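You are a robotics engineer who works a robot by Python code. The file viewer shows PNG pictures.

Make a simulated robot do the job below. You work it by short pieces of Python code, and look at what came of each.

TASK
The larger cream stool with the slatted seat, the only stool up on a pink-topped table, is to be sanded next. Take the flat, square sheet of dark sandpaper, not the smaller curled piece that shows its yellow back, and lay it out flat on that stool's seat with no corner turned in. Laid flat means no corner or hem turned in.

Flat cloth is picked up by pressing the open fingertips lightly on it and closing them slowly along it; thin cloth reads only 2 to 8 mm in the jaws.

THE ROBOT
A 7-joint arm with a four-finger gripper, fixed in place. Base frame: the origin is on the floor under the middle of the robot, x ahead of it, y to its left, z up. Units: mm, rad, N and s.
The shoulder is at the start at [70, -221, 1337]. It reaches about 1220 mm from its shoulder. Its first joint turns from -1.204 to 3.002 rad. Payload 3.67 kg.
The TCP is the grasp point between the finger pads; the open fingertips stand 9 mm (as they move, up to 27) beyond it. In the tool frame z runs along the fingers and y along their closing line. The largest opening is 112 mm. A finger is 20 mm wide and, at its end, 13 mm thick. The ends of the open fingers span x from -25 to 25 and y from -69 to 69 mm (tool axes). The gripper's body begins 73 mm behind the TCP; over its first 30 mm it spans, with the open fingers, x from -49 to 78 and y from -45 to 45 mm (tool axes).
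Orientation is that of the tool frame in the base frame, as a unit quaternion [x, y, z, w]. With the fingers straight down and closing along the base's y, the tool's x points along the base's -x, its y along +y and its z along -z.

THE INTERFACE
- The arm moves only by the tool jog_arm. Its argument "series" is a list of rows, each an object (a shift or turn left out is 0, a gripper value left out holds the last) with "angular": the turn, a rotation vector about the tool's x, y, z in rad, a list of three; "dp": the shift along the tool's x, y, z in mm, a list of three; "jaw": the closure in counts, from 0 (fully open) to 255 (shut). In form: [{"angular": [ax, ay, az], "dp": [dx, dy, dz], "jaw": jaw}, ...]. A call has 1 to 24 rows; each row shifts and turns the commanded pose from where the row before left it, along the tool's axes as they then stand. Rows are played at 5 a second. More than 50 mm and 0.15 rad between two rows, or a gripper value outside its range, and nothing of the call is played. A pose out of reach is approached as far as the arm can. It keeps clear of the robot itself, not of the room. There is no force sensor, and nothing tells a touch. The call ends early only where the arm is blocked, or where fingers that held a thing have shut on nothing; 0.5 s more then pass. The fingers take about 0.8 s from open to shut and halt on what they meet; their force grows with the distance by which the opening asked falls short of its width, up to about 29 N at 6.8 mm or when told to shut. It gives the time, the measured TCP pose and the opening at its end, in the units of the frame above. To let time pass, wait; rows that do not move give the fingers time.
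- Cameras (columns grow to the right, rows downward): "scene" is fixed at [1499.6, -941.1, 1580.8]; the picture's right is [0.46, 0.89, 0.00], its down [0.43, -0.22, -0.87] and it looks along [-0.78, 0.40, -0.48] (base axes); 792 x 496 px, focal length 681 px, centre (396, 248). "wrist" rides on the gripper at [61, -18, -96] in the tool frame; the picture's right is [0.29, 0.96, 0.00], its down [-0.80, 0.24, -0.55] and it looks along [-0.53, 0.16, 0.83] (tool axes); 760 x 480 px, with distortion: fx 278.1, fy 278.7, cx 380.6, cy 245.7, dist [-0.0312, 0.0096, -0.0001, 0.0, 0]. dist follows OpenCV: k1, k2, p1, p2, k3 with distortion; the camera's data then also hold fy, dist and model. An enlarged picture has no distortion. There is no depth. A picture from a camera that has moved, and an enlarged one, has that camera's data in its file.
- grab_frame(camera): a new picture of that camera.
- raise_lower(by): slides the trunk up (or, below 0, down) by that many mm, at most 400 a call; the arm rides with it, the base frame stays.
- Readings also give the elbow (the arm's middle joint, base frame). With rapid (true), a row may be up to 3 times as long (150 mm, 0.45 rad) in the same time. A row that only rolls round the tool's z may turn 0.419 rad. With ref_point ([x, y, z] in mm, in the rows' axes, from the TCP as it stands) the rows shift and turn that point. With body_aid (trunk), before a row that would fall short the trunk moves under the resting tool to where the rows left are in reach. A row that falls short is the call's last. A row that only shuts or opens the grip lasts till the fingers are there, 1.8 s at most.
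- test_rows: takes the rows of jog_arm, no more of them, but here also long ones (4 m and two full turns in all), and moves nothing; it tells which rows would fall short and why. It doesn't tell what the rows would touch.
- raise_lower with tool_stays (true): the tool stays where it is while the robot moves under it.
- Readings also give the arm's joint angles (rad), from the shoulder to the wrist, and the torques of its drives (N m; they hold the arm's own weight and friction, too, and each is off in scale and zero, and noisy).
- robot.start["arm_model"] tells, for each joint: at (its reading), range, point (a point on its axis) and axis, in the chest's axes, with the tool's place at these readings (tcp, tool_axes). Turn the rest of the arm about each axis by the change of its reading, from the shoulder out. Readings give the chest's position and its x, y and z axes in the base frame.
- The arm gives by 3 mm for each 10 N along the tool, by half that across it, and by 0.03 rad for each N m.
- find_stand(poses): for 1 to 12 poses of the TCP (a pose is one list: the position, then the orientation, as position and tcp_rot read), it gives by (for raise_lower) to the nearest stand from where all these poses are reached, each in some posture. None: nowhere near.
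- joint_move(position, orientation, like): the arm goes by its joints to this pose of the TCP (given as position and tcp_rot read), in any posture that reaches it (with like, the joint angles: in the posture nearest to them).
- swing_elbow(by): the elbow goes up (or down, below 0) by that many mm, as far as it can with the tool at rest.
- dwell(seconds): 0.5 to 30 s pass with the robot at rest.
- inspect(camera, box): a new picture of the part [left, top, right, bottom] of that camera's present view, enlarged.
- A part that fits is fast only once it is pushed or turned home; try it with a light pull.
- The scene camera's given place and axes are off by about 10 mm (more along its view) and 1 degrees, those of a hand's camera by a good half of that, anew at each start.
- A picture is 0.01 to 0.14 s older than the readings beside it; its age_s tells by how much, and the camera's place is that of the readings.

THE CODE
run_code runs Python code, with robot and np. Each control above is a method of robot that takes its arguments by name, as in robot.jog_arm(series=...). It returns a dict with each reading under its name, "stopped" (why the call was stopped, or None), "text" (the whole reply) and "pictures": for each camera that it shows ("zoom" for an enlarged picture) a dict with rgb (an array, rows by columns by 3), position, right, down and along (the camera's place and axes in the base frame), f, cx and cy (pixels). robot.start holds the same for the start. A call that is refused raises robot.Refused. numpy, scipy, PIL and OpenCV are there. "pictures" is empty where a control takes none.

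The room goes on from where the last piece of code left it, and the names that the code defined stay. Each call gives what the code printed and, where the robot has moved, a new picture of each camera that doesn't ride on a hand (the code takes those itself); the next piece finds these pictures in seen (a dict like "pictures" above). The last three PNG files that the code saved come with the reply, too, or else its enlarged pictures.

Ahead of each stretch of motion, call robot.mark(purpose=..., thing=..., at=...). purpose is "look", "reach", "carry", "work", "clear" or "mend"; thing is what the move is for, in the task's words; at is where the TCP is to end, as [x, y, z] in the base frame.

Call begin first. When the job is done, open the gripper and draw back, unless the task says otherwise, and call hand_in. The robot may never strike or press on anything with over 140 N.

Request:
begin()

```text
The code runs in /workdir/runs/start0.
time: 0.0
position: [530.0, -508.4, 1298.1]
tcp_rot: [-0.001, 1.0, 0.0, 0.001]
opening: 111.7
joint angles: [2.74, -0.096, -0.737, 2.077, 0.443, -0.867, -0.972]
joint torques: [25.82, -7.16, -8.76, -13.77, 0.5, 0.02, 0.18]
elbow: [299.6, -195.3, 1806.3]
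trunk travel left (down, up): [-785.0, 55.0]
chest position: [-0.2, 0.9, 1337.5]
chest axes: [[1.0, 0.0002, -0.0001], [-0.0002, 1.0, 0.0004], [0.0001, -0.0004, 1.0]]
at 0 s; pictures: scene
```

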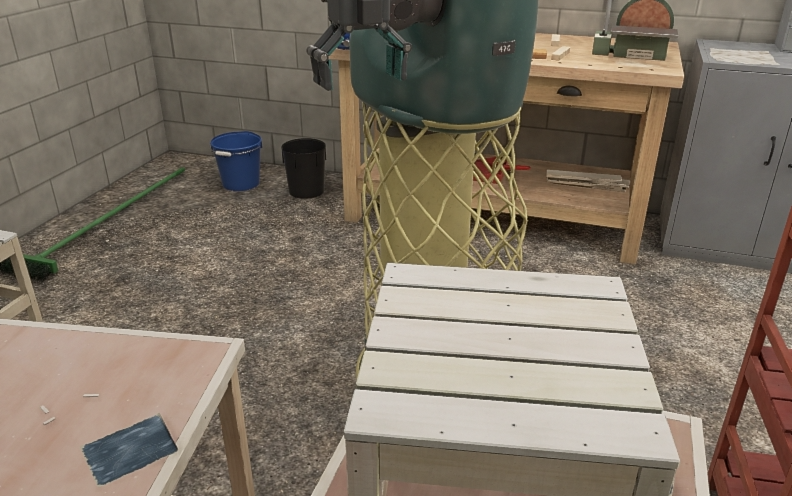

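```python
from PIL import Image
print(robot.start.keys())
print(robot.start['arm_model'])
w=robot.grab_frame(camera="wrist")
print(w['text'])
P=w['pictures']['wrist']
print({k:v for k,v in P.items() if k!='rgb'})
Image.fromarray(P['rgb']).save('w0.png')
z=robot.inspect(camera="scene",box=[0,330,264,496])
print({k:v for k,v in z['pictures']['zoom'].items() if k!='rgb'})
Image.fromarray(z['pictures']['zoom']['rgb']).save('z0.png')
W0=P; S0=robot.start['pictures']['scene']; Z0=z['pictures']['zoom']
```

```text
dict_keys(['stopped', 'text', 'time', 'position', 'tcp_rot', 'opening', 'joint angles', 'joint torques', 'elbow', 'trunk travel left (down, up)', 'chest position', 'chest axes', 'pictures', 'arm_model'])
{'at': [2.73982, -0.09547, -0.73601, 2.07677, 0.44384, -0.8683, -0.97302], 'range': [[-1.15192, 2.96706], [-0.40143, 2.56563], [-2.56563, 2.56563], [0.03491, 2.51327], [-2.86234, 2.86234], [-2.00713, 2.00713], [-3.00197, 3.00197]], 'point': [[69.8, -135.7, 0.1], [69.8, -221.0, 0.2], [130.5, -206.1, 143.1], [298.1, -195.7, 468.1], [389.1, -301.4, 394.2], [529.4, -507.3, 183.4], [529.4, -507.4, 128.4]], 'axis': [[0.0, -1.0, 0.0004], [0.9204, -0.0001, -0.391], [0.3892, 0.0957, 0.9162], [0.5903, 0.7376, -0.3278], [0.4299, -0.631, -0.6457], [-0.8264, -0.563, 0.0], [0.0004, -0.0005, -1.0]], 'slides': [False, False, False, False, False, False, False], 'tcp': [529.5, -507.4, -38.1], 'tool_axes': [[-1.0, -0.0002, -0.0004], [-0.0002, 1.0, -0.0005], [0.0004, -0.0005, -1.0]]}
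taken
{'position': array([ 466.8, -525.5, 1394.2]), 'right': array([-2.875e-01,  9.578e-01,  2.000e-04]), 'down': array([0.7972, 0.2391, 0.5543]), 'along': array([ 0.5309,  0.1596, -0.8322]), 'f': 278.1, 'cx': 380.6, 'cy': 245.7, 'fy': 278.7, 'dist': array([-0.0312,  0.0096, -0.0001,  0.    ,  0.    ]), 'model': 'radial', 'age_s': 0.044}
{'position': array([1499.6, -941.1, 1580.8]), 'right': array([0.456, 0.89 , 0.   ]), 'down': array([ 0.4313, -0.221 , -0.8747]), 'along': array([-0.7785,  0.3989, -0.4846]), 'f': 2035.9, 'cx': 1183.2, 'cy': -245.0, 'age_s': 0.027}
at 0 s; pictures: w0.png, z0.png
```

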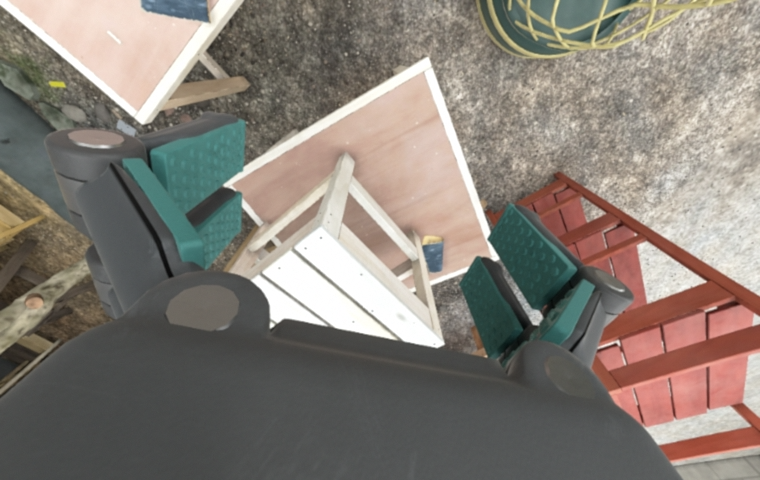

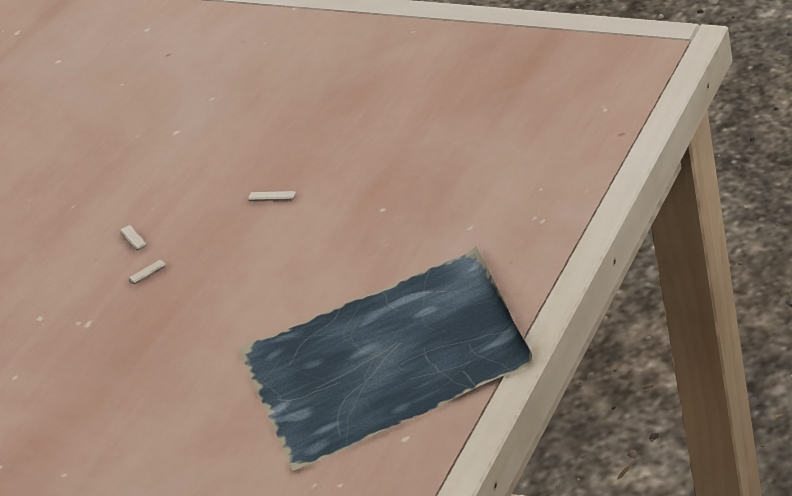

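```python
z=robot.inspect(camera="scene",box=[64,406,196,490]); Z1=z['pictures']['zoom']; Image.fromarray(Z1['rgb']).save('z1.png')
z=robot.inspect(camera="wrist",box=[80,0,280,130]); Z2=z['pictures']['zoom']; Image.fromarray(Z2['rgb']).save('z2.png')
z=robot.inspect(camera="wrist",box=[230,200,470,360]); Z3=z['pictures']['zoom']; Image.fromarray(Z3['rgb']).save('z3.png')
for Z in (Z1,Z2,Z3): print({k:v for k,v in Z.items() if k!='rgb'},Z['rgb'].shape)
```

```text
{'position': array([1499.6, -941.1, 1580.8]), 'right': array([0.456, 0.89 , 0.   ]), 'down': array([ 0.4313, -0.221 , -0.8747]), 'along': array([-0.7785,  0.3989, -0.4846]), 'f': 4023.4, 'cx': 1966.7, 'cy': -933.0, 'age_s': 0.027} (496, 792, 3)
{'position': array([ 466.8, -525.5, 1394.2]), 'right': array([-2.875e-01,  9.578e-01,  2.000e-04]), 'down': array([0.7972, 0.2391, 0.5543]), 'along': array([ 0.5309,  0.1596, -0.8322]), 'f': 988.1, 'cx': 1108.0, 'cy': 892.8, 'age_s': 0.044} (479, 760, 3)
{'position': array([ 466.8, -525.5, 1394.2]), 'right': array([-2.875e-01,  9.578e-01,  2.000e-04]), 'down': array([0.7972, 0.2391, 0.5543]), 'along': array([ 0.5309,  0.1596, -0.8322]), 'f': 824.6, 'cx': 472.5, 'cy': 136.3, 'age_s': 0.044} (479, 760, 3)
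at 0 s; pictures: z1.png, z2.png, z3.png
```

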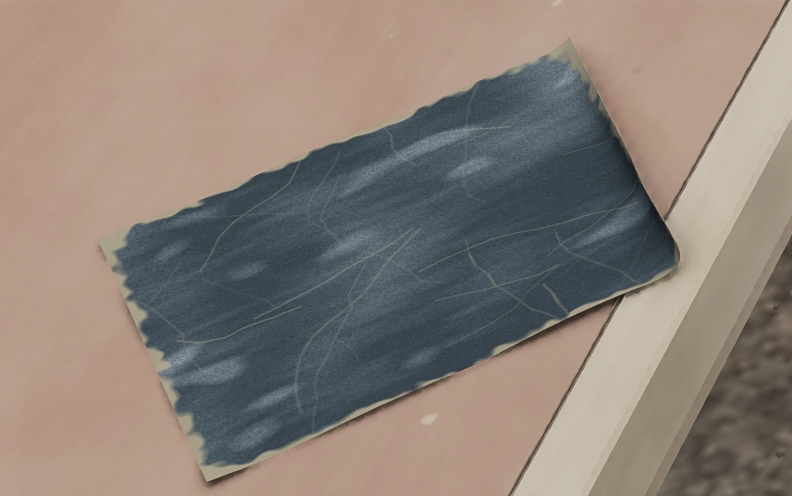

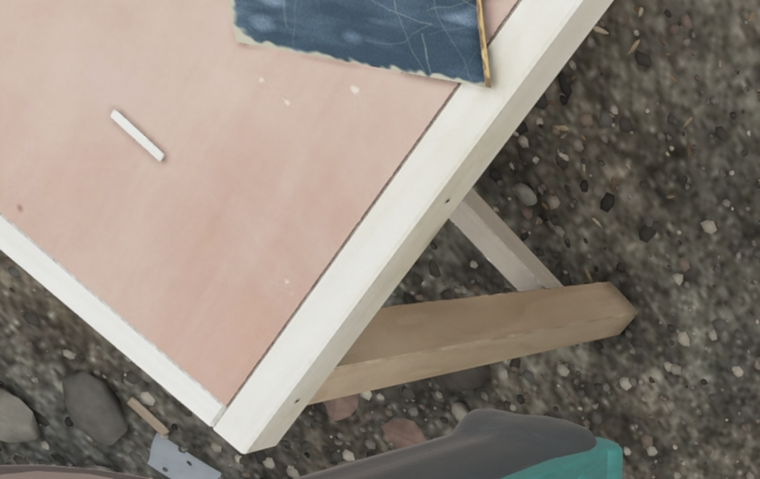

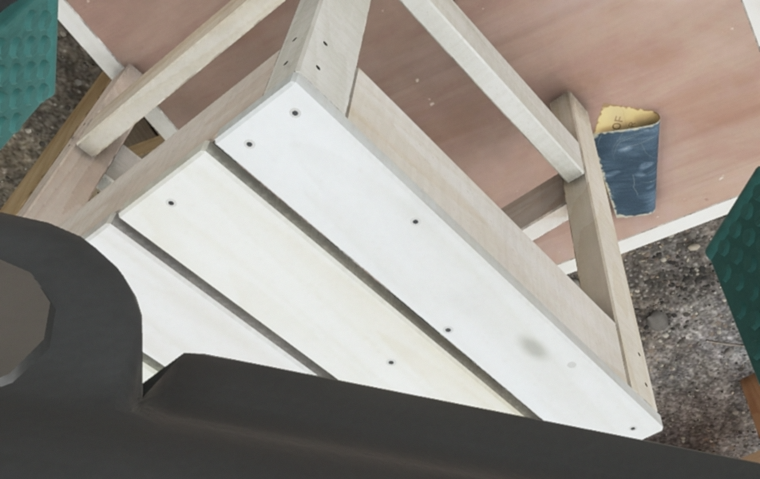

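```python
import cv2
from scipy.spatial.transform import Rotation as Rot
def ray(P,u,v):
    if 'dist' in P and P['dist'] is not None:
        K=np.array([[P['f'],0,P['cx']],[0,P.get('fy',P['f']),P['cy']],[0,0,1.]])
        x,y=cv2.undistortPoints(np.array([[[u,v]]],float),K,np.array(P['dist'],float))[0,0]
    else:
        x=(u-P['cx'])/P['f']; y=(v-P['cy'])/P.get('fy',P['f'])
    d=np.array(P['along'])+x*np.array(P['right'])+y*np.array(P['down'])
    return np.array(P['position'],float), d/np.linalg.norm(d)
def tri(*obs):
    A=np.zeros((3,3));b=np.zeros(3);R=[]
    for P,u,v in obs:
        o,d=ray(P,u,v);M=np.eye(3)-np.outer(d,d);A+=M;b+=M@o;R.append((o,M))
    p=np.linalg.solve(A,b)
    return p.round(1),[round(float(np.linalg.norm(M@(p-o))),1) for o,M in R]
def onz(P,u,v,z):
    o,d=ray(P,u,v);return (o+d*(z-o[2])/d[2]).round(1)
def proj(P,p):
    q=np.array(p)-np.array(P['position']);zz=q@P['along'];x=q@P['right']/zz;y=q@P['down']/zz
    if 'dist' in P and P['dist'] is not None:
        k1,k2,p1,p2,k3=P['dist'];r2=x*x+y*y;s=1+k1*r2+k2*r2*r2
        x,y=x*s+2*p1*x*y+p2*(r2+2*x*x),y*s+p1*(r2+2*y*y)+2*p2*x*y
    return np.array([P['cx']+P['f']*x,P['cy']+P.get('fy',P['f'])*y])
print('sheet far-left',tri((Z1,99,240),(Z2,235,41)))
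print('sheet far-right',tri((Z1,571,38),(Z2,490,85)))
print('stick a',tri((Z0,249,197),(Z2,113,114)))
print('stick b',tri((Z0,296,195),(Z2,162,157)))
print('table corner inner',tri((Z0,690,39),(Z2,226,405)))
print('table corner outer',tri((Z0,727,27),(Z2,244,453)))
print('nail',tri((Z0,708,86),(Z2,297,400)))
print('nail',tri((Z0,614,262),(Z2,447,201)))
z=robot.inspect(camera="scene",box=[330,250,700,482]); Z4=z['pictures']['zoom']; Image.fromarray(Z4['rgb']).save('z4.png')
```

```text
sheet far-left (array([  510. , -1014. ,   715.3]), [23.0, 23.0])
sheet far-right (array([ 490.3, -878.7,  722.8]), [20.8, 20.8])
stick a (array([ 544.1, -985.5,  841.3]), [23.0, 23.0])
stick b (array([ 554.8, -964. ,  843.8]), [21.5, 21.5])
table corner inner (array([ 628.5, -807.2,  965.9]), [30.3, 30.3])
table corner outer (array([ 641.5, -792.9,  977.6]), [32.6, 32.6])
nail (array([ 629.8, -802.5,  934.2]), [30.5, 30.5])
nail (array([ 558.1, -843.2,  765. ]), [16.3, 16.3])
at 0 s; pictures: z4.png
```

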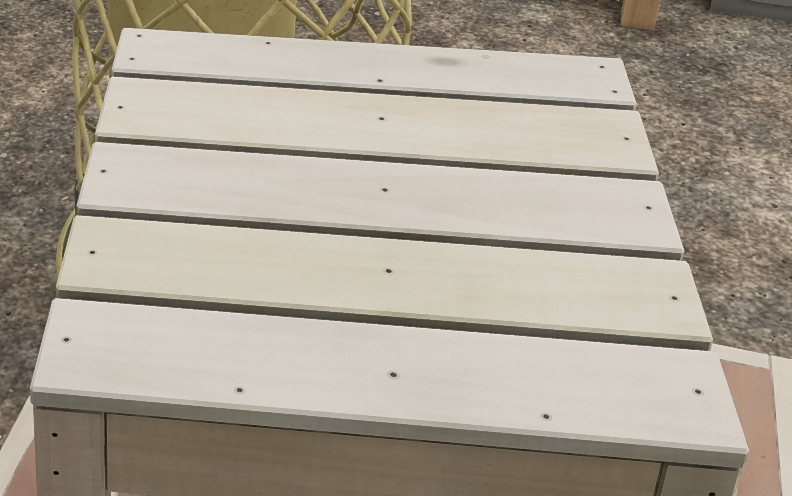

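```python
print('sheet near-left',tri((Z1,207,481),(Z2,235,41)))
print('sheet near-right',tri((Z1,678,268),(Z2,488,86)))
print('spot',tri((Z1,430,420),(Z2,354,90)))
print('spot',tri((Z0,314,485),(Z2,287,102)))
print('seat')
for a,b in [((139,36),(295,113)),((132,59),(249,144)),((268,43),(415,221)),((380,80),(448,329)),((601,67),(632,428)),((120,107),(171,203)),((381,118),(390,362))]:
    print(tri((Z4,*a),(Z3,*b)))
```

```text
sheet near-left (array([  524.3, -1025.6,   651.1]), [5.7, 5.7])
sheet near-right (array([ 504.1, -886.5,  652.8]), [6.2, 6.2])
spot (array([ 528.5, -964.1,  649.2]), [5.7, 5.7])
spot (array([  543.5, -1010.8,   647.6]), [1.0, 1.0])
seat
(array([ 700.5, -541. , 1051.3]), [6.6, 6.6])
(array([ 725.7, -559.7, 1051.2]), [7.0, 7.0])
(array([ 752.1, -466.1, 1050.5]), [7.9, 7.9])
(array([ 829.3, -425.3, 1049.8]), [8.9, 8.9])
(array([ 886.9, -281.7, 1049.1]), [9.3, 9.3])
(array([ 775.4, -593.8, 1051. ]), [7.0, 7.0])
(array([ 867.5, -451.8, 1050. ]), [9.0, 9.0])
at 0 s; pictures: none, as the robot has not moved
```

```python
cs=[onz(Z1,u,v,650) for u,v in [(99,240),(571,38),(678,268),(207,481)]]
print(cs,[np.linalg.norm(cs[i]-cs[i-1]) for i in range(4)],np.mean(cs,0))
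ss=[onz(Z4,u,v,1050) for u,v in [(122,29),(622,59),(747,449),(32,385)]]
print(ss,[np.linalg.norm(ss[i]-ss[i-1]) for i in range(4)],np.mean(ss,0))
print('table edge',[onz(Z0,u,v,650) for u,v in [(690,39),(727,27),(478,495),(437,495)]])
print('table edge w',[onz(Z2,u,v,650) for u,v in [(226,405),(244,453),(585,0),(520,0)]])
z=robot.inspect(camera="wrist",box=[170,0,250,50]); Image.fromarray(z['pictures']['zoom']['rgb']).save('z5.png')
z=robot.inspect(camera="scene",box=[290,0,450,100]); Z6=z['pictures']['zoom'];Image.fromarray(z['pictures']['zoom']['rgb']).save('z6.png')
z=robot.inspect(camera="scene",box=[130,408,200,460]); Image.fromarray(z['pictures']['zoom']['rgb']).save('z7.png')
```

```text
[array([  411.7, -1040.1,   650. ]), array([ 385.6, -891.8,  650. ]), array([ 506.2, -881.4,  650. ]), array([  528.4, -1021. ,   650. ])] [np.float64(118.25269552953114), np.float64(150.57921503315117), np.float64(121.04759394552207), np.float64(141.35416513141735)] [ 457.975 -958.575  650.   ]
[array([ 684.6, -539.4, 1050. ]), array([ 880.7, -247.6, 1050. ]), array([1180.6, -450.1, 1050. ]), array([ 984.2, -739.5, 1050. ])] [np.float64(360.2779066220964), np.float64(351.5714009984316), np.float64(361.864974817956), np.float64(349.75036811989196)] [ 932.525 -494.15  1050.   ]
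table edge [array([ 227.9, -707.2,  650. ]), array([ 225.9, -678.1,  650. ]), array([ 595.3, -929.2,  650. ]), array([ 584.6, -950. ,  650. ])]
table edge w [array([  731.9, -1072.8,   650. ]), array([  761.6, -1066.4,   650. ]), array([ 446., -840.,  650.]), array([ 456.6, -875.2,  650. ])]
at 0 s; pictures: z5.png, z6.png, z7.png
```

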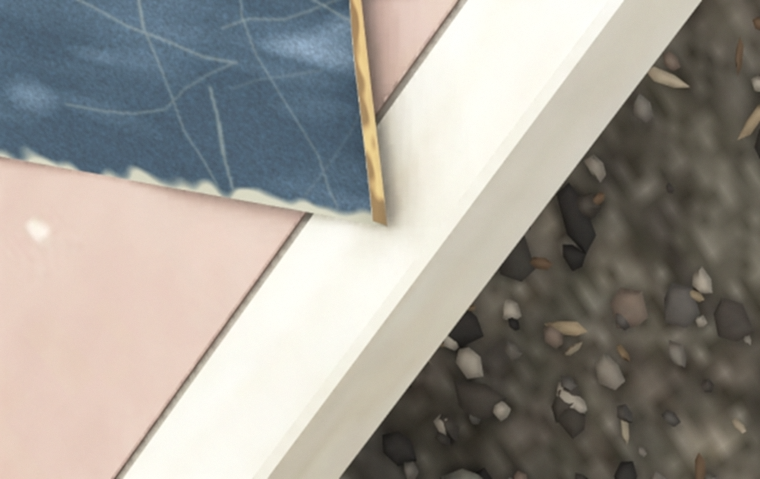

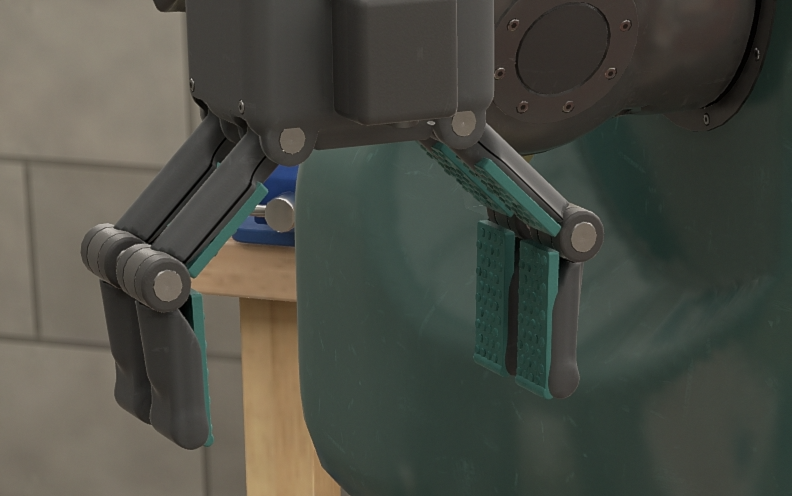

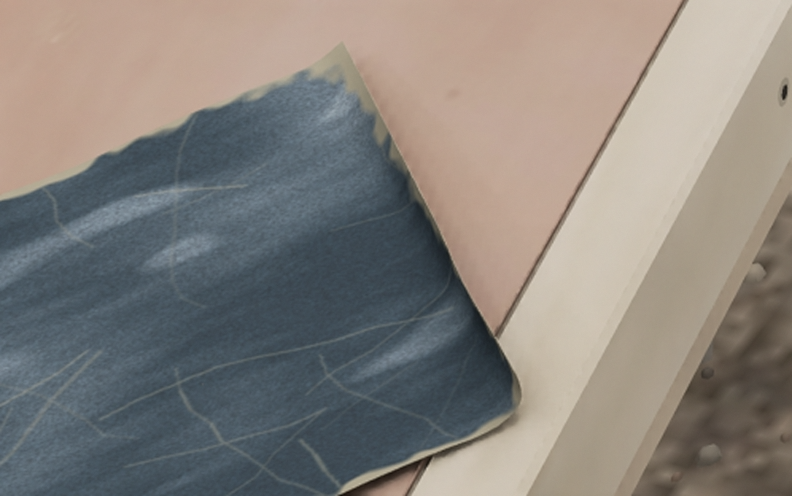

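```python
def onx(P,u,v,x):
    o,d=ray(P,u,v);return (o+d*(x-o[0])/d[0]).round(1)
for uv in [(292,140),(463,123),(171,286),(583,237),(211,446),(548,398)]:
    print(uv,onx(Z6,*uv,556)-np.array([530,-508.4,1298.1]))
def Rdown(yaw):
    return Rot.from_euler('z',yaw,degrees=True)*Rot.from_quat([0,1,0,0])
def pose(p,R): return list(map(float,p))+list(map(float,R.as_quat()))
print(robot.find_stand(poses=[pose([447,-900,660],Rdown(7)),pose([458,-960,660],Rdown(7)),pose([900,-540,1230],Rdown(-34)),pose([970,-435,1060],Rdown(-34))])['text'])
def mkrows(p0,R0,way):
    rows=[];p=np.array(p0,float);R=R0
    for w_ in way:
        q,S=np.array(w_[0],float),w_[1]
        r={'dp':[float(x) for x in R.inv().apply(q-p)],'angular':[float(x) for x in (R.inv()*S).as_rotvec()]}
        if len(w_)>2 and w_[2] is not None: r['jaw']=int(round(w_[2]))
        rows.append(r);p,R=q,S
    return rows
p0=np.array(robot.start['position']);R0=Rot.from_quat(robot.start['tcp_rot'])
print(robot.test_rows(series=mkrows(p0,R0,[([447,-900,820],Rdown(7)),([447,-900,655],Rdown(7)),([447,-900,900],Rdown(7)),([600,-800,1230],Rdown(-10)),([900,-540,1230],Rdown(-34)),([970,-435,1060],Rdown(-34))]))['text'])
z=robot.inspect(camera="wrist",box=[130,100,310,280]); ZL=z['pictures']['zoom'];Image.fromarray(ZL['rgb']).save('zl.png')
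z=robot.inspect(camera="wrist",box=[440,180,620,330]); ZR=z['pictures']['zoom'];Image.fromarray(ZR['rgb']).save('zr.png')
```

```text
(292, 140) [ 26.  -26.3  81.3]
(463, 123) [26.  29.9 81.3]
(171, 286) [ 26.  -66.6  43.1]
(583, 237) [26.  71.2 43.3]
(211, 446) [ 26.  -56.3  -6.2]
(548, 398) [26.  59.1 -5.8]
by: -200.0
every row is in reach
at 0 s; pictures: scene, zl.png, zr.png
```

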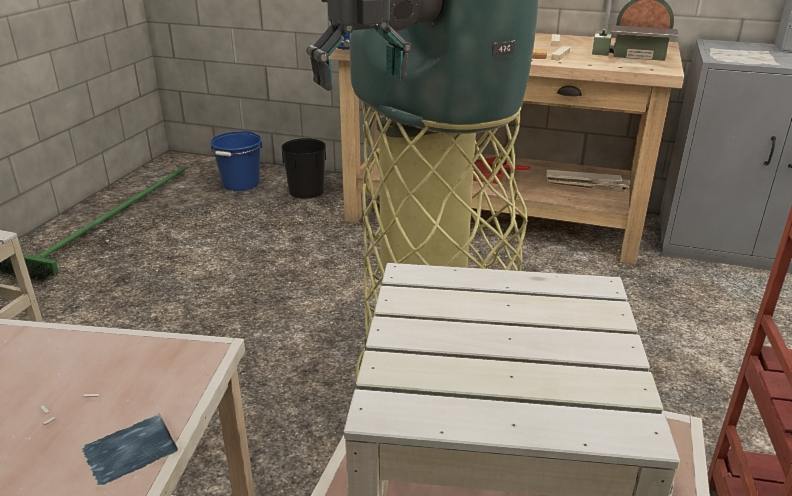

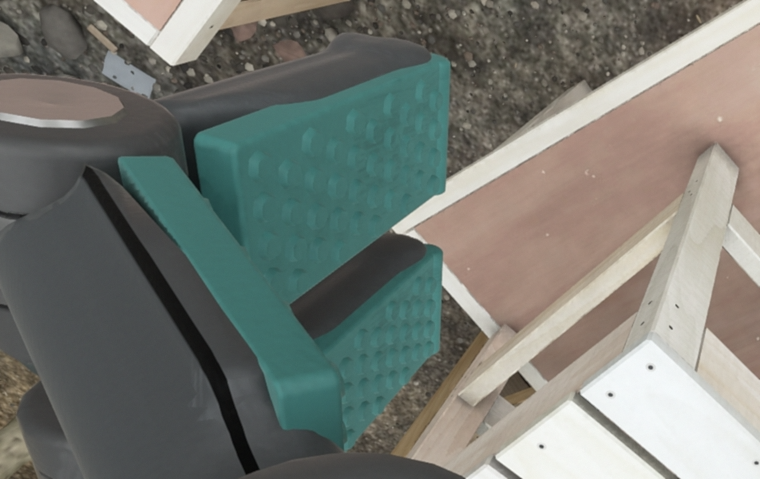

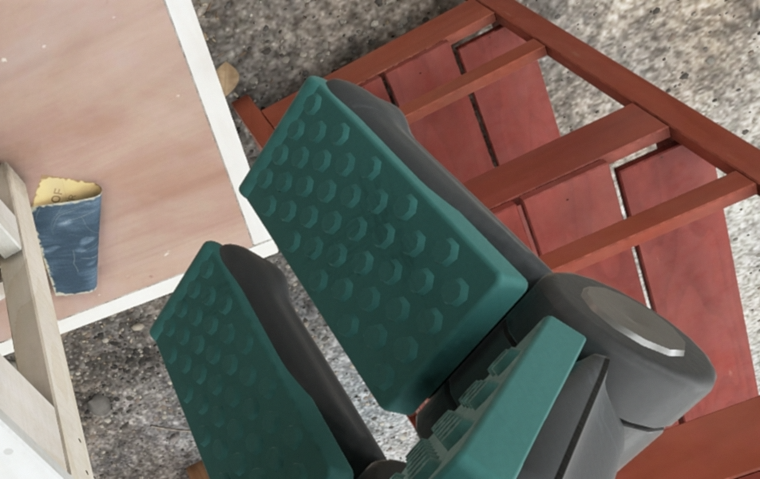

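```python
from scipy.spatial.transform import Slerp
cmd={'p':p0.copy(),'R':R0,'j':0}
LOG=[]
def show(r):
    print({k:r[k] for k in ['stopped','time','position','tcp_rot','opening','joint angles','joint torques','chest position']})
def play(way):
    rows=mkrows(cmd['p'],cmd['R'],way)
    r=robot.jog_arm(series=rows)
    cmd['p']=np.array(way[-1][0],float);cmd['R']=way[-1][1]
    for w_ in way:
        if len(w_)>2 and w_[2] is not None: cmd['j']=w_[2]
    LOG.append((cmd['p'].copy(),r));show(r);print('cmd',cmd['p'].round(1))
    return r
def line(p,R,j,n,ease=True):
    sl=Slerp([0,1],Rot.concatenate([cmd['R'],R]));way=[]
    v=np.ones(n)
    if ease and n>=6: v[0]=v[-1]=.4;v[1]=v[-2]=.8
    S=np.cumsum(v)/v.sum()
    for s in S:
        s=min(s,1.)
        way.append((cmd['p']+(np.array(p)-cmd['p'])*s,sl(s),None if j is None else cmd['j']+(j-cmd['j'])*s))
    return way
def wrist(name):
    P=robot.grab_frame(camera="wrist")['pictures']['wrist'];Image.fromarray(P['rgb']).save(name);return P
def zoom(cam,box,name):
    P=robot.inspect(camera=cam,box=[int(b) for b in box])['pictures']['zoom']
    if name: Image.fromarray(P['rgb']).save(name)
    return P
print(robot.test_rows(series=mkrows(p0,R0,[([460,-860,850],Rdown(7)),([458,-960,700],Rdown(7)),([458,-960,665],Rdown(7))]))['text'])
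robot.mark(purpose="reach",thing="flat square sheet of dark sandpaper",at=[448,-905,675])
r=play(line([462,-850,850],Rdown(7),100,14))
W1=wrist('w1.png');r1=r
```

```text
every row is in reach
{'stopped': None, 'time': 4.2, 'position': [461.5, -844.8, 855.9], 'tcp_rot': [-0.059, 0.998, -0.001, 0.0], 'opening': 69.5, 'joint angles': [2.169, 0.798, -0.604, 1.559, 0.314, -0.426, -1.356], 'joint torques': [27.15, -22.42, -4.91, -8.85, 0.53, 0.13, 0.2], 'chest position': [0.6, -18.9, 1337.6]}
cmd [ 462. -850.  850.]
at 4 s; pictures: scene, w1.png
```

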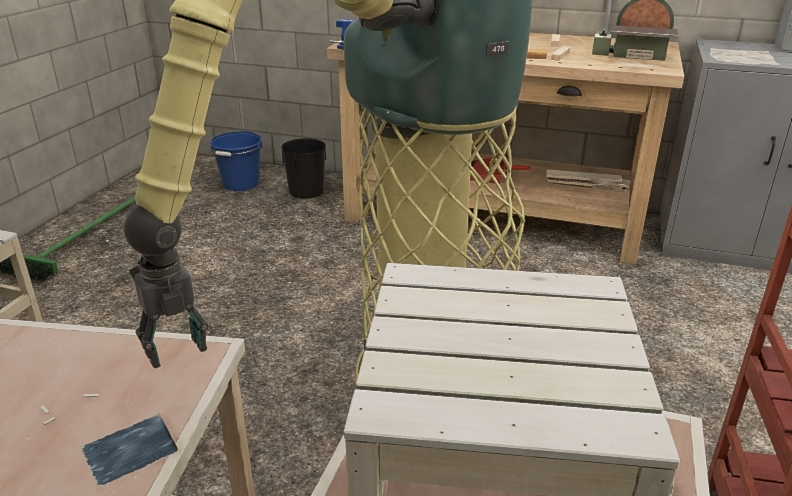

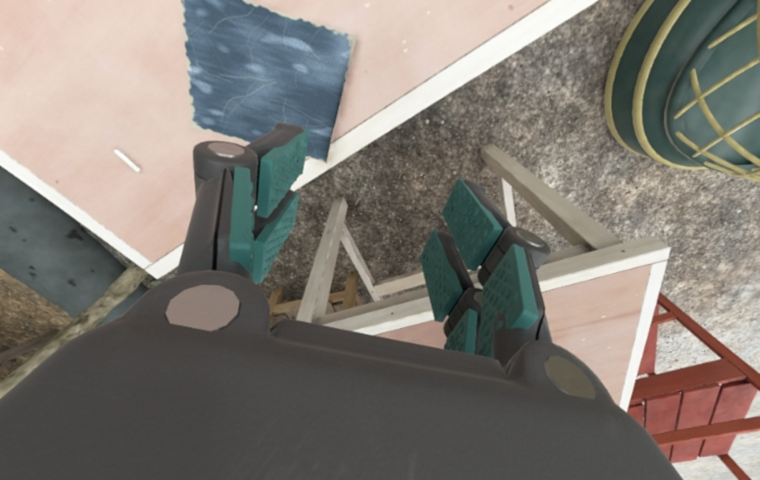

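```python
print(r['text'])
g=robot.grab_frame(camera="wrist");print({k:v for k,v in g.items() if k!='pictures'})
W1b=g['pictures']['wrist']
for P in (W1,W1b): print({k:v for k,v in P.items() if k!='rgb'})
def camR(P):
    M=np.array([P['right'],P['down'],P['along']]).T;return Rot.from_matrix(M)
Rtc=R0.inv()*camR(W0); ttc=R0.inv().apply(W0['position']-p0);print(ttc)
def toolpose(P):
    R=camR(P)*Rtc.inv();return np.array(P['position'])-R.apply(ttc),R
print(toolpose(W1)[0],toolpose(W1b)[0],toolpose(W1b)[1].as_quat())
A1=zoom('wrist',[150,0,420,175],'a1.png')
A1b=zoom('wrist',[80,100,360,290],'a1b.png')
B1=zoom('scene',[70,250,270,380],'b1.png')
```

```text
time: 4.2
position: [461.5, -844.8, 855.9]
tcp_rot: [-0.059, 0.998, -0.001, 0.0]
opening: 69.5
joint angles: [2.169, 0.798, -0.604, 1.559, 0.314, -0.426, -1.356]
joint torques: [27.15, -22.42, -4.91, -8.85, 0.53, 0.13, 0.2]
elbow: [372.7, -607.9, 1506.9]
joints allow a turn about the tool's z of: [4.887, -2.618]
trunk travel left (down, up): [-785.0, 55.0]
chest position: [0.6, -18.9, 1337.6]
chest axes: [[1.0, 0.0, -0.0004], [0.0, 0.9999, 0.0143], [0.0004, -0.0143, 0.9999]]
{'stopped': None, 'text': 'taken', 'taken': ''}
{'position': array([ 401.9, -869.1,  952.9]), 'right': array([-0.3997,  0.9167, -0.0039]), 'down': array([0.7627, 0.3351, 0.5533]), 'along': array([ 0.5085,  0.2181, -0.833 ]), 'f': 278.1, 'cx': 380.6, 'cy': 245.7, 'fy': 278.7, 'dist': array([-0.0312,  0.0096, -0.0001,  0.    ,  0.    ]), 'model': 'radial', 'age_s': 0.046}
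{'position': array([ 401.9, -869.1,  952.9]), 'right': array([-0.3997,  0.9167, -0.0039]), 'down': array([0.7627, 0.3351, 0.5533]), 'along': array([ 0.5085,  0.2181, -0.833 ]), 'f': 278.1, 'cx': 380.6, 'cy': 245.7, 'fy': 278.7, 'dist': array([-0.0312,  0.0096, -0.0001,  0.    ,  0.    ]), 'model': 'radial', 'age_s': 0.046}
[ 63.04174752 -16.97375825 -96.22624175]
[ 462.65502178 -845.00235881  856.72312639] [ 462.65502178 -845.00235881  856.72312639] [-0.06077645  0.99814847 -0.00214776  0.00111059]
at 4 s; pictures: a1.png, a1b.png, b1.png
```

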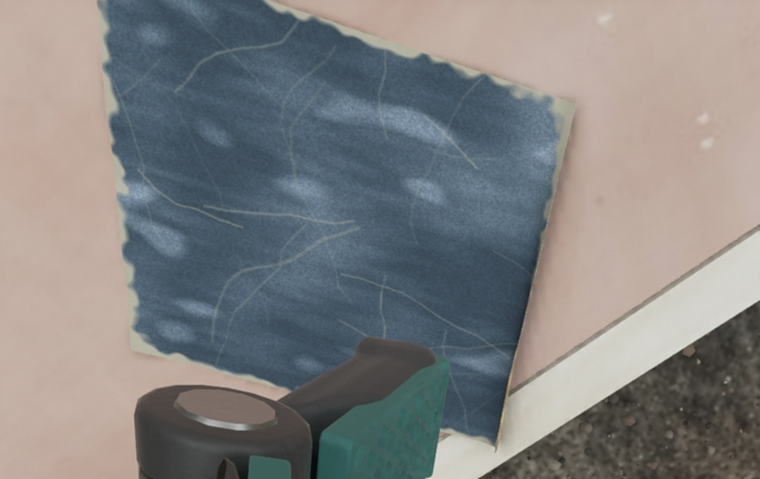

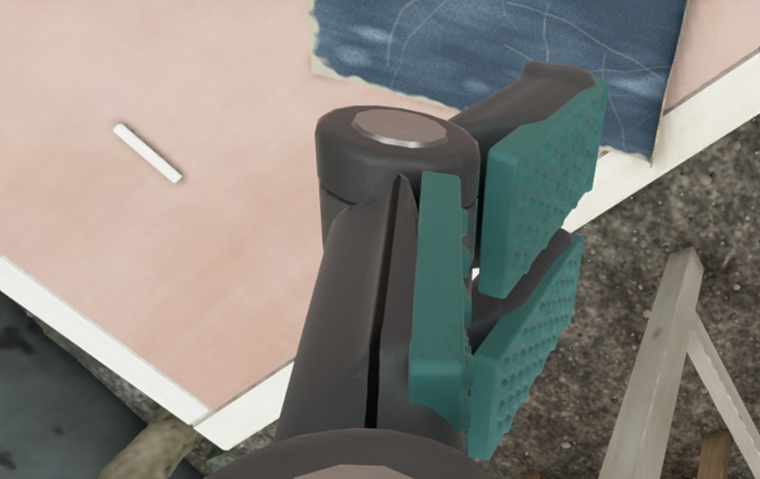

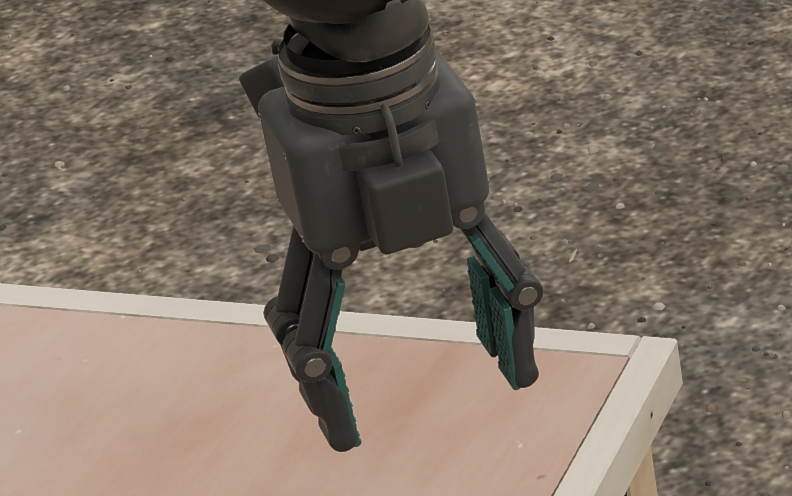

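```python
from scipy.optimize import least_squares
def isscene(P): return abs(P['position'][0]-1499.6)<1
def corr(P,x):
    c=x[:6] if isscene(P) else x[6:12]
    M=camR(P).as_matrix();M2=M@Rot.from_rotvec(c[3:]).as_matrix()
    Q=dict(P);Q['position']=np.array(P['position'])+M@c[:3];Q['right'],Q['down'],Q['along']=M2.T
    return Q
def tipz(o): return 9-37+np.sqrt(55**2-(o/2-15.3)**2)
PTS={
'NL':[(Z1,207,481),(Z2,235,41),(A1,131,348)],
's1':[(Z1,200,271),(A1,176,93)],'s2':[(Z1,299,307),(A1,242,227)],'s3':[(Z1,254,319),(A1,205,207)],
's4':[(Z1,419,229),(A1,360,228)],'s5':[(Z1,419,270),(A1,342,275)],'s6':[(Z1,510,127),(A1,478,168)],'s7':[(Z1,302,413),(A1,213,343)],
'FR':[(Z1,571,38),(A1,574,104)],'NR':[(Z1,677,245),(A1,497,451),(Z2,486,86)],
'ka':[(Z2,113,114),(A1b,116,127)],'kb':[(Z2,162,157),(A1b,180,178)],'tc':[(Z2,226,405),(A1b,211,410)],
'dot':[(Z1,638,70),(A1,600,201)],'w1':[(Z0,471,228),(A1,603,19)],'w2':[(Z0,542,220),(A1,707,143)],
}
for i,(a,b) in enumerate([((139,36),(295,113)),((132,59),(249,144)),((268,43),(415,221)),((380,80),(448,329)),((601,67),(632,428)),((120,107),(171,203)),((381,118),(390,362))]):
    PTS['n%d'%i]=[(Z4,*a),(Z3,*b)]
ttc=np.array([61.,-18,-96])
Rtc=Rot.from_matrix(np.array([[0.2875,0.9578,0],[-0.7972,0.2391,-0.5543],[-0.5309,0.1596,0.8322]]).T)
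def T(P,q):
    p,R=toolpose(P);return p+R.apply(q)
print(toolpose(W0)[0],toolpose(W1)[0])
KN=[(ZL,447,56,T(W0,[25,-56,9])),(ZL,440,355,T(W0,[-25,-56,9])),(ZR,310,76,T(W0,[25,56,9])),(ZR,150,333,T(W0,[-25,56,9])),
(Z6,213,446,T(W0,[-25,-56,9])),(Z6,546,398,T(W0,[-25,56,9])),(Z6,473,362,T(W0,[25,56,9])),
(B1,360,445,T(W1,[-25,-34.8,tipz(69.5)])),(B1,515,389,T(W1,[-25,34.8,tipz(69.5)])),(A1b,606,82,T(W1,[25,-34.8,tipz(69.5)])),(A1b,574,318,T(W1,[-25,-34.8,tipz(69.5)]))]
for P,u,v,q in KN: print((u,v),proj(P,q).round(1))
def BA(verbose=True):
    names=list(PTS);x0=np.concatenate([np.zeros(12)]+[tri(*PTS[n])[0] for n in names])
    def res(x):
        o=list(x[:3]/10)+list(x[3:6]/.017)+list(x[6:9]/5)+list(x[9:12]/.01);cache={}
        def C(P):
            if id(P) not in cache: cache[id(P)]=corr(P,x)
            return cache[id(P)]
        def e(P,u,v,q,s):
            oo,d=ray(C(P),u,v);w=q-oo;L=np.linalg.norm(w);return list((w-d*(w@d))/np.hypot(s,L*0.0008))
        for i,n in enumerate(names):
            for P,u,v in PTS[n]: o+=e(P,u,v,x[12+3*i:15+3*i],.5)
        for P,u,v,q in KN: o+=e(P,u,v,q,1.)
        return np.array(o)
    s=least_squares(res,x0,x_scale='jac',loss='soft_l1');x=s.x
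    print('cost',s.cost,'scene',x[:3].round(1),x[3:6].round(4),'wrist',x[6:9].round(1),x[9:12].round(4))
    Q={n:x[12+3*i:15+3*i] for i,n in enumerate(names)}
    if verbose:
        for n in names: print(n,Q[n].round(1),tri(*[(corr(P,x),u,v) for P,u,v in PTS[n]])[1])
    return x[:12],Q
X,Q=BA()
for P,u,v,q in KN: print((u,v),proj(corr(P,X),q).round(1))
```

```text
[ 527.79724013 -507.49080489 1298.19997089] [ 460.35945326 -844.36210511  856.81915445]
(447, 56) [469.  109.1]
(440, 355) [457.5 394.9]
(310, 76) [349.7 122.5]
(150, 333) [181.3 378.6]
(213, 446) [211.1 451.6]
(546, 398) [537.3 406.1]
(473, 362) [467.7 369.5]
(360, 445) [366.9 442.9]
(515, 389) [516.2 390.2]
(606, 82) [628.7 121.6]
(574, 318) [588.7 359.2]
cost 6.851982056461757 scene [-6.3  2.4  7.4] [ 0.0013  0.004  -0.0004] wrist [ 3.1  6.2 -2.5] [-0.01    0.0087 -0.005 ]
NL [  535.2 -1017.9   658.7] [0.5, 0.5, 0.1]
s1 [  447.3 -1009.5   657.5] [0.2, 0.2]
s2 [ 477.1 -984.8  658.1] [0.0, 0.0]
s3 [ 476.1 -997.3  658.2] [0.2, 0.2]
s4 [ 460.5 -947.1  658.2] [0.3, 0.3]
s5 [ 477.9 -950.   657.9] [0.2, 0.2]
s6 [ 426.9 -914.5  657.6] [0.1, 0.1]
s7 [ 520.8 -989.9  658.1] [0.1, 0.1]
FR [ 397.7 -890.6  661. ] [0.5, 0.5]
NR [ 513.2 -878.5  667.2] [0.1, 0.3, 0.2]
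ka [  592.3 -1092.    659.8] [0.2, 0.2]
kb [  606.5 -1069.    659. ] [0.2, 0.2]
tc [  743.9 -1058.4   659.3] [0.8, 0.8]
dot [ 418.8 -873.2  657.4] [0.0, 0.0]
w1 [ 374.5 -890.4  657.9] [0.3, 0.3]
w2 [ 389.2 -847.   658.9] [0.0, 0.0]
n0 [ 706.  -538.8 1054.3] [0.1, 0.1]
n1 [ 731.5 -557.7 1054.3] [0.1, 0.1]
n2 [ 756.  -463.7 1054.5] [0.2, 0.2]
n3 [ 831.8 -422.8 1054.7] [0.3, 0.3]
n4 [ 886.8 -279.  1054.9] [0.0, 0.0]
n5 [ 781.7 -591.7 1054.7] [0.1, 0.1]
n6 [ 870.1 -449.1 1055.1] [0.2, 0.2]
(447, 56) [447.7  60.3]
(440, 355) [439.1 350.8]
(310, 76) [310.3  73.2]
(150, 333) [149.2 331.1]
(213, 446) [216.5 442.4]
(546, 398) [544.2 397.6]
(473, 362) [473.5 361.1]
(360, 445) [363.3 444.2]
(515, 389) [513.7 391.1]
(606, 82) [608.6  81.4]
(574, 318) [571.1 322. ]
at 4 s; pictures: none, as the robot has not moved
```

```python
print('FL',onz(corr(Z1,X),99,240,658))
robot.mark(purpose="reach",thing="flat square sheet of dark sandpaper",at=[462,-932,682])
r=play(line([462,-932,712],Rdown(8.5),131,8))
W2=wrist('w2.png');r2=r
print(r['chest axes'],toolpose(W2)[0])
A2=zoom('wrist',[130,0,590,300],'a2.png')
B2=zoom('scene',[50,370,230,490],'b2.png')
```

```text
FL [  419.9 -1035.9   658. ]
{'stopped': None, 'time': 7.0, 'position': [461.7, -927.4, 713.5], 'tcp_rot': [-0.072, 0.997, -0.001, 0.001], 'opening': 55.7, 'joint angles': [1.761, 0.939, -0.323, 1.192, 0.333, -0.487, -1.401], 'joint torques': [27.24, -7.65, -5.42, -9.9, 0.66, 0.02, 0.15], 'chest position': [0.8, -39.9, 1340.6]}
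cmd [ 462. -932.  712.]
[[1.0, 0.0, -0.0005], [0.0, 0.9996, 0.0297], [0.0005, -0.0297, 0.9996]] [ 459.73232747 -928.71417149  715.17135888]
at 7 s; pictures: scene, w2.png, a2.png, b2.png
```

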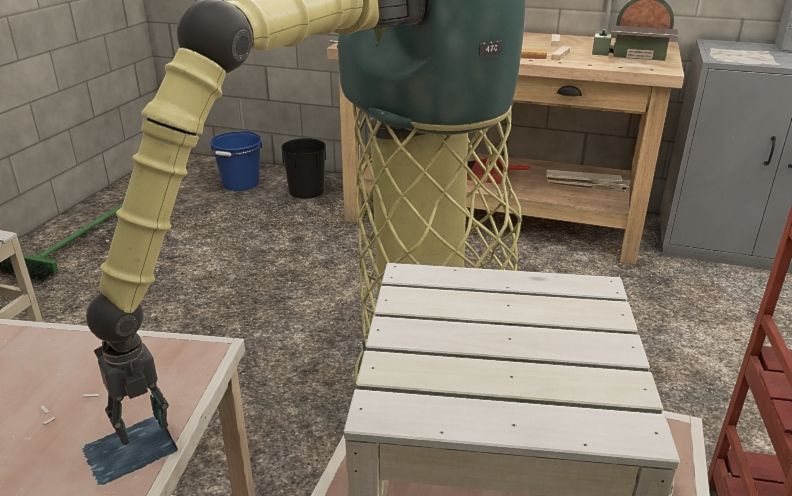

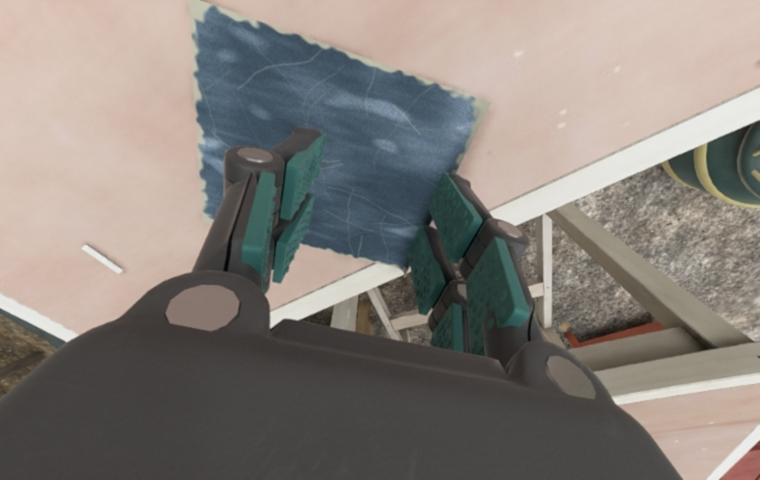

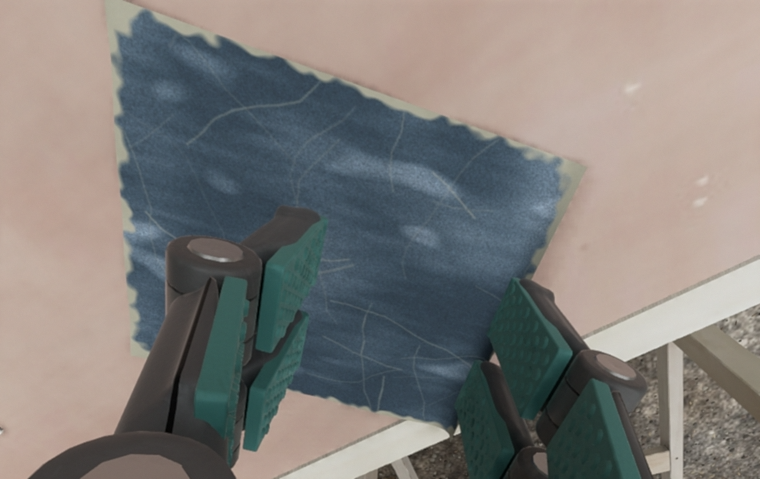

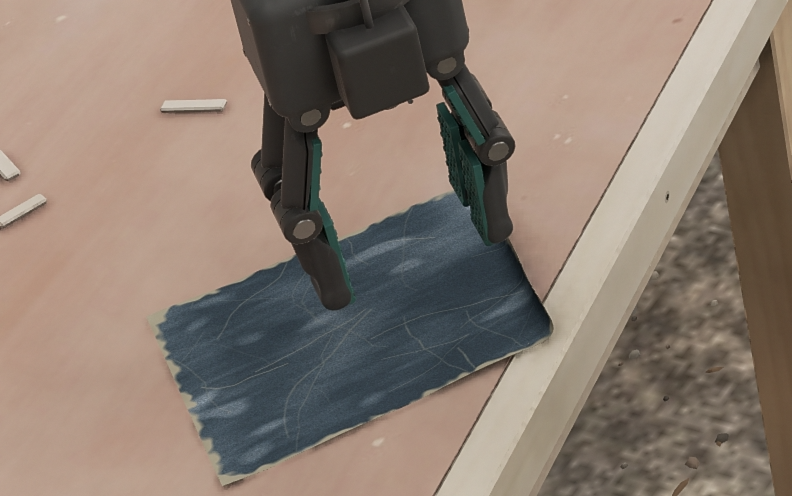

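```python
PTS['NL']+=[(A2,131,355)];PTS['s1']+=[(A2,188,145)];PTS['s4']+=[(A2,355,265)];PTS['s5']+=[(A2,332,302)];PTS['s6']+=[(A2,476,219)]
PTS['FR']+=[(A2,587,165)];PTS['dot']+=[(A2,586,247)];PTS['w1']+=[(A2,631,88)];PTS['w2']+=[(A2,700,203)];PTS['FL']=[(Z1,99,240),(A2,104,-6)]
t=tipz(55.7)
KN+=[(A2,325,217,T(W2,[25,-27.9,t])),(A2,300,366,T(W2,[-25,-27.9,t])),(A2,514,278,T(W2,[25,27.9,t])),(B2,353,302,T(W2,[-25,-27.9,t])),(B2,489,244,T(W2,[-25,27.9,t]))]
X,Q=BA()
for P,u,v,q in KN: print((u,v),proj(corr(P,X),q).round(1))
p,R=toolpose(W2)
for n in ['FL','FR','NR','NL','s4','s5','dot']: print(n,R.inv().apply(Q[n]-p).round(1))
```

```text
cost 13.83895650253646 scene [-3.5 -1.2  8.8] [-0.0018  0.0014 -0.001 ] wrist [ 2.4  6.9 -2.9] [-0.0042  0.0142 -0.0085]
NL [  534.9 -1018.    657.9] [0.5, 0.8, 0.3, 0.2]
s1 [  446.9 -1010.6   656.1] [0.1, 0.3, 0.3]
s2 [ 476.9 -985.4  657. ] [0.1, 0.1]
s3 [ 476.  -998.   657.1] [0.2, 0.2]
s4 [ 459.8 -947.8  656.4] [0.3, 0.4, 0.3]
s5 [ 477.3 -950.5  656.3] [0.3, 0.3, 0.2]
s6 [ 426.  -915.2  655.7] [0.1, 0.1, 0.1]
s7 [ 520.7 -990.2  657. ] [0.1, 0.1]
FR [ 395.8 -891.5  658.2] [0.7, 0.7, 0.7]
NR [ 512.1 -878.6  666.2] [0.4, 0.7, 0.6]
ka [  591.4 -1090.1   660.9] [0.2, 0.2]
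kb [  605.4 -1067.2   659.9] [0.1, 0.1]
tc [  742.7 -1056.2   658.8] [0.8, 0.8]
dot [ 417.2 -873.7  655.1] [0.1, 0.4, 0.4]
w1 [ 372.5 -891.5  654.8] [0.6, 0.4, 0.5]
w2 [ 387.5 -847.5  655.6] [0.2, 0.3, 0.4]
n0 [ 704.5 -537.7 1053.6] [0.2, 0.2]
n1 [ 729.9 -556.4 1053.7] [0.0, 0.0]
n2 [ 754.  -462.2 1053.6] [0.2, 0.2]
n3 [ 829.4 -420.9 1053.5] [0.4, 0.4]
n4 [ 883.9 -276.6 1053.3] [0.2, 0.2]
n5 [ 780.  -590.1 1054. ] [0.2, 0.2]
n6 [ 867.6 -447.1 1053.9] [0.3, 0.3]
FL [  419.5 -1037.3   657. ] [0.4, 0.4]
(447, 56) [451.   59.4]
(440, 355) [439.2 349.7]
(310, 76) [308.   75.3]
(150, 333) [147.  332.2]
(213, 446) [215.6 442. ]
(546, 398) [544.3 396.6]
(473, 362) [473.8 359.7]
(360, 445) [363.5 443.3]
(515, 389) [514.  390.2]
(606, 82) [610.4  81.8]
(574, 318) [571.  321.8]
(325, 217) [328.4 217.9]
(300, 366) [299.2 365.8]
(514, 278) [511.3 276.5]
(353, 302) [355.8 300.4]
(489, 244) [484.9 246.5]
FL [  55.6 -101.5   58.4]
FR [58.1 46.2 56.7]
NR [-59.   42.3  48.9]
NL [-61.4 -99.   57.7]
s4 [  2.8 -18.7  58.8]
s5 [-14.2 -23.9  59. ]
dot [34.3 60.8 59.8]
at 7 s; pictures: none, as the robot has not moved
```

```python
Rg=Rdown(8.5)
way=[([462.3,-934,703],Rg),([462.6,-936,692],Rg),([462.6,-936,684],Rg),([462.6,-936,680],Rg),([462.6,-936,677.5],Rg)]
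r=play(way);r3=r
W3=wrist('w3.png');print(toolpose(W3)[0],r['chest axes'])
A3=zoom('wrist',[130,0,590,300],'a3.png')
B3=zoom('scene',[64,400,204,490],'b3.png')
```

```text
{'stopped': None, 'time': 8.8, 'position': [462.4, -929.8, 682.8], 'tcp_rot': [-0.073, 0.997, 0.0, 0.0], 'opening': 51.9, 'joint angles': [1.571, 0.955, -0.188, 1.037, 0.354, -0.552, -1.401], 'joint torques': [27.1, 0.13, -4.51, -8.82, 0.85, 0.32, 0.18], 'chest position': [-0.2, -17.3, 1339.0]}
cmd [ 462.6 -936.   677.5]
[ 462.16917728 -929.34465236  683.1867943 ] [[1.0, -0.0001, 0.0], [0.0001, 0.9999, 0.0123], [0.0, -0.0123, 0.9999]]
at 9 s; pictures: scene, w3.png, a3.png, b3.png
```

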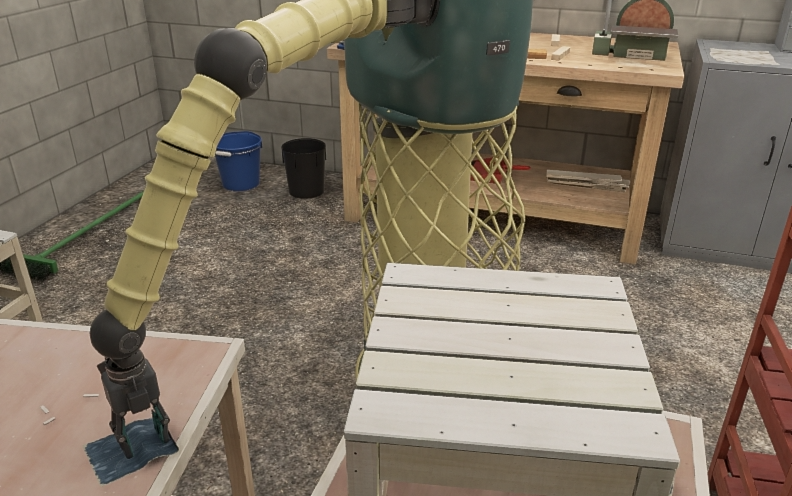

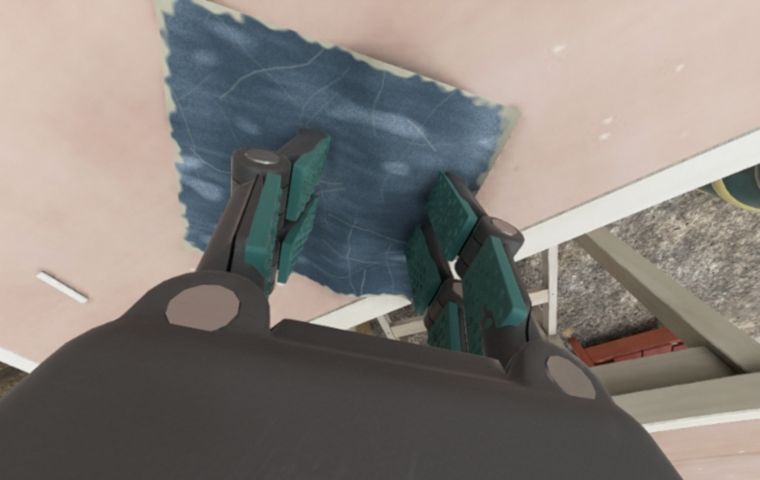

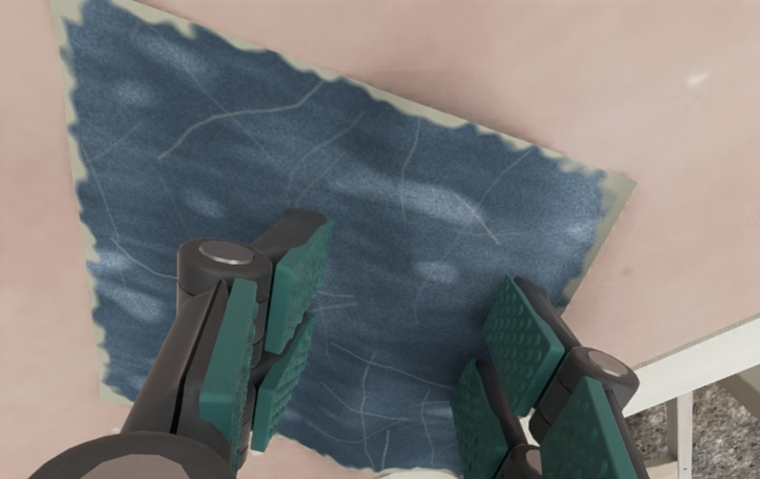

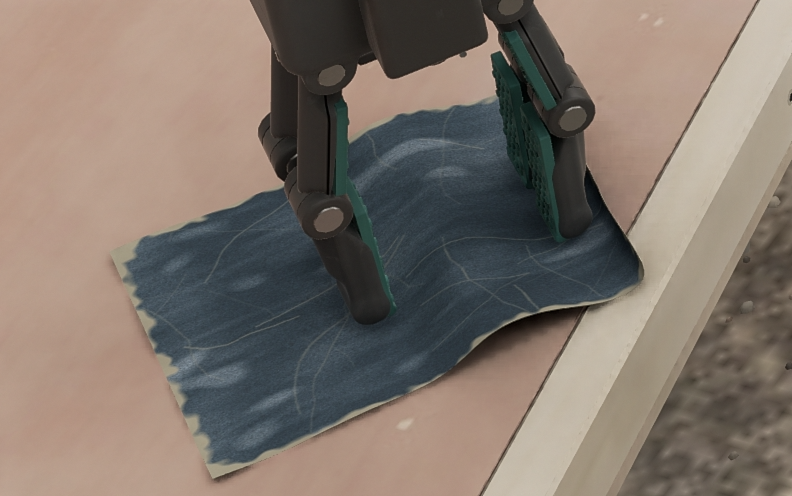

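```python
js=[143,155,167,179,191,203,215,227,240,255]
zs=[678,678.5,679,679,679,679,679,678.6,678.3,678]
r=play([([462.6,-936,z_],Rg,j) for z_,j in zip(zs,js)]);r4=r
W4=wrist('w4.png');print(toolpose(W4)[0],r['chest axes'])
A4=zoom('wrist',[130,0,590,330],'a4.png')
B4=zoom('scene',[64,400,204,490],'b4.png')
```

```text
{'stopped': None, 'time': 17.6, 'position': [463.6, -930.4, 682.8], 'tcp_rot': [-0.074, 0.997, -0.001, 0.0], 'opening': 5.6, 'joint angles': [1.504, 0.962, -0.147, 0.967, 0.365, -0.595, -1.407], 'joint torques': [23.17, 3.64, -4.9, -8.2, 0.6, -0.01, 0.15], 'chest position': [0.6, -0.1, 1336.7]}
cmd [ 462.6 -936.   678. ]
[ 461.39140946 -930.12529517  682.70553112] [[1.0, 0.0, 0.0002], [0.0, 1.0, 0.0], [-0.0002, 0.0, 1.0]]
at 18 s; pictures: scene, w4.png, a4.png, b4.png
```

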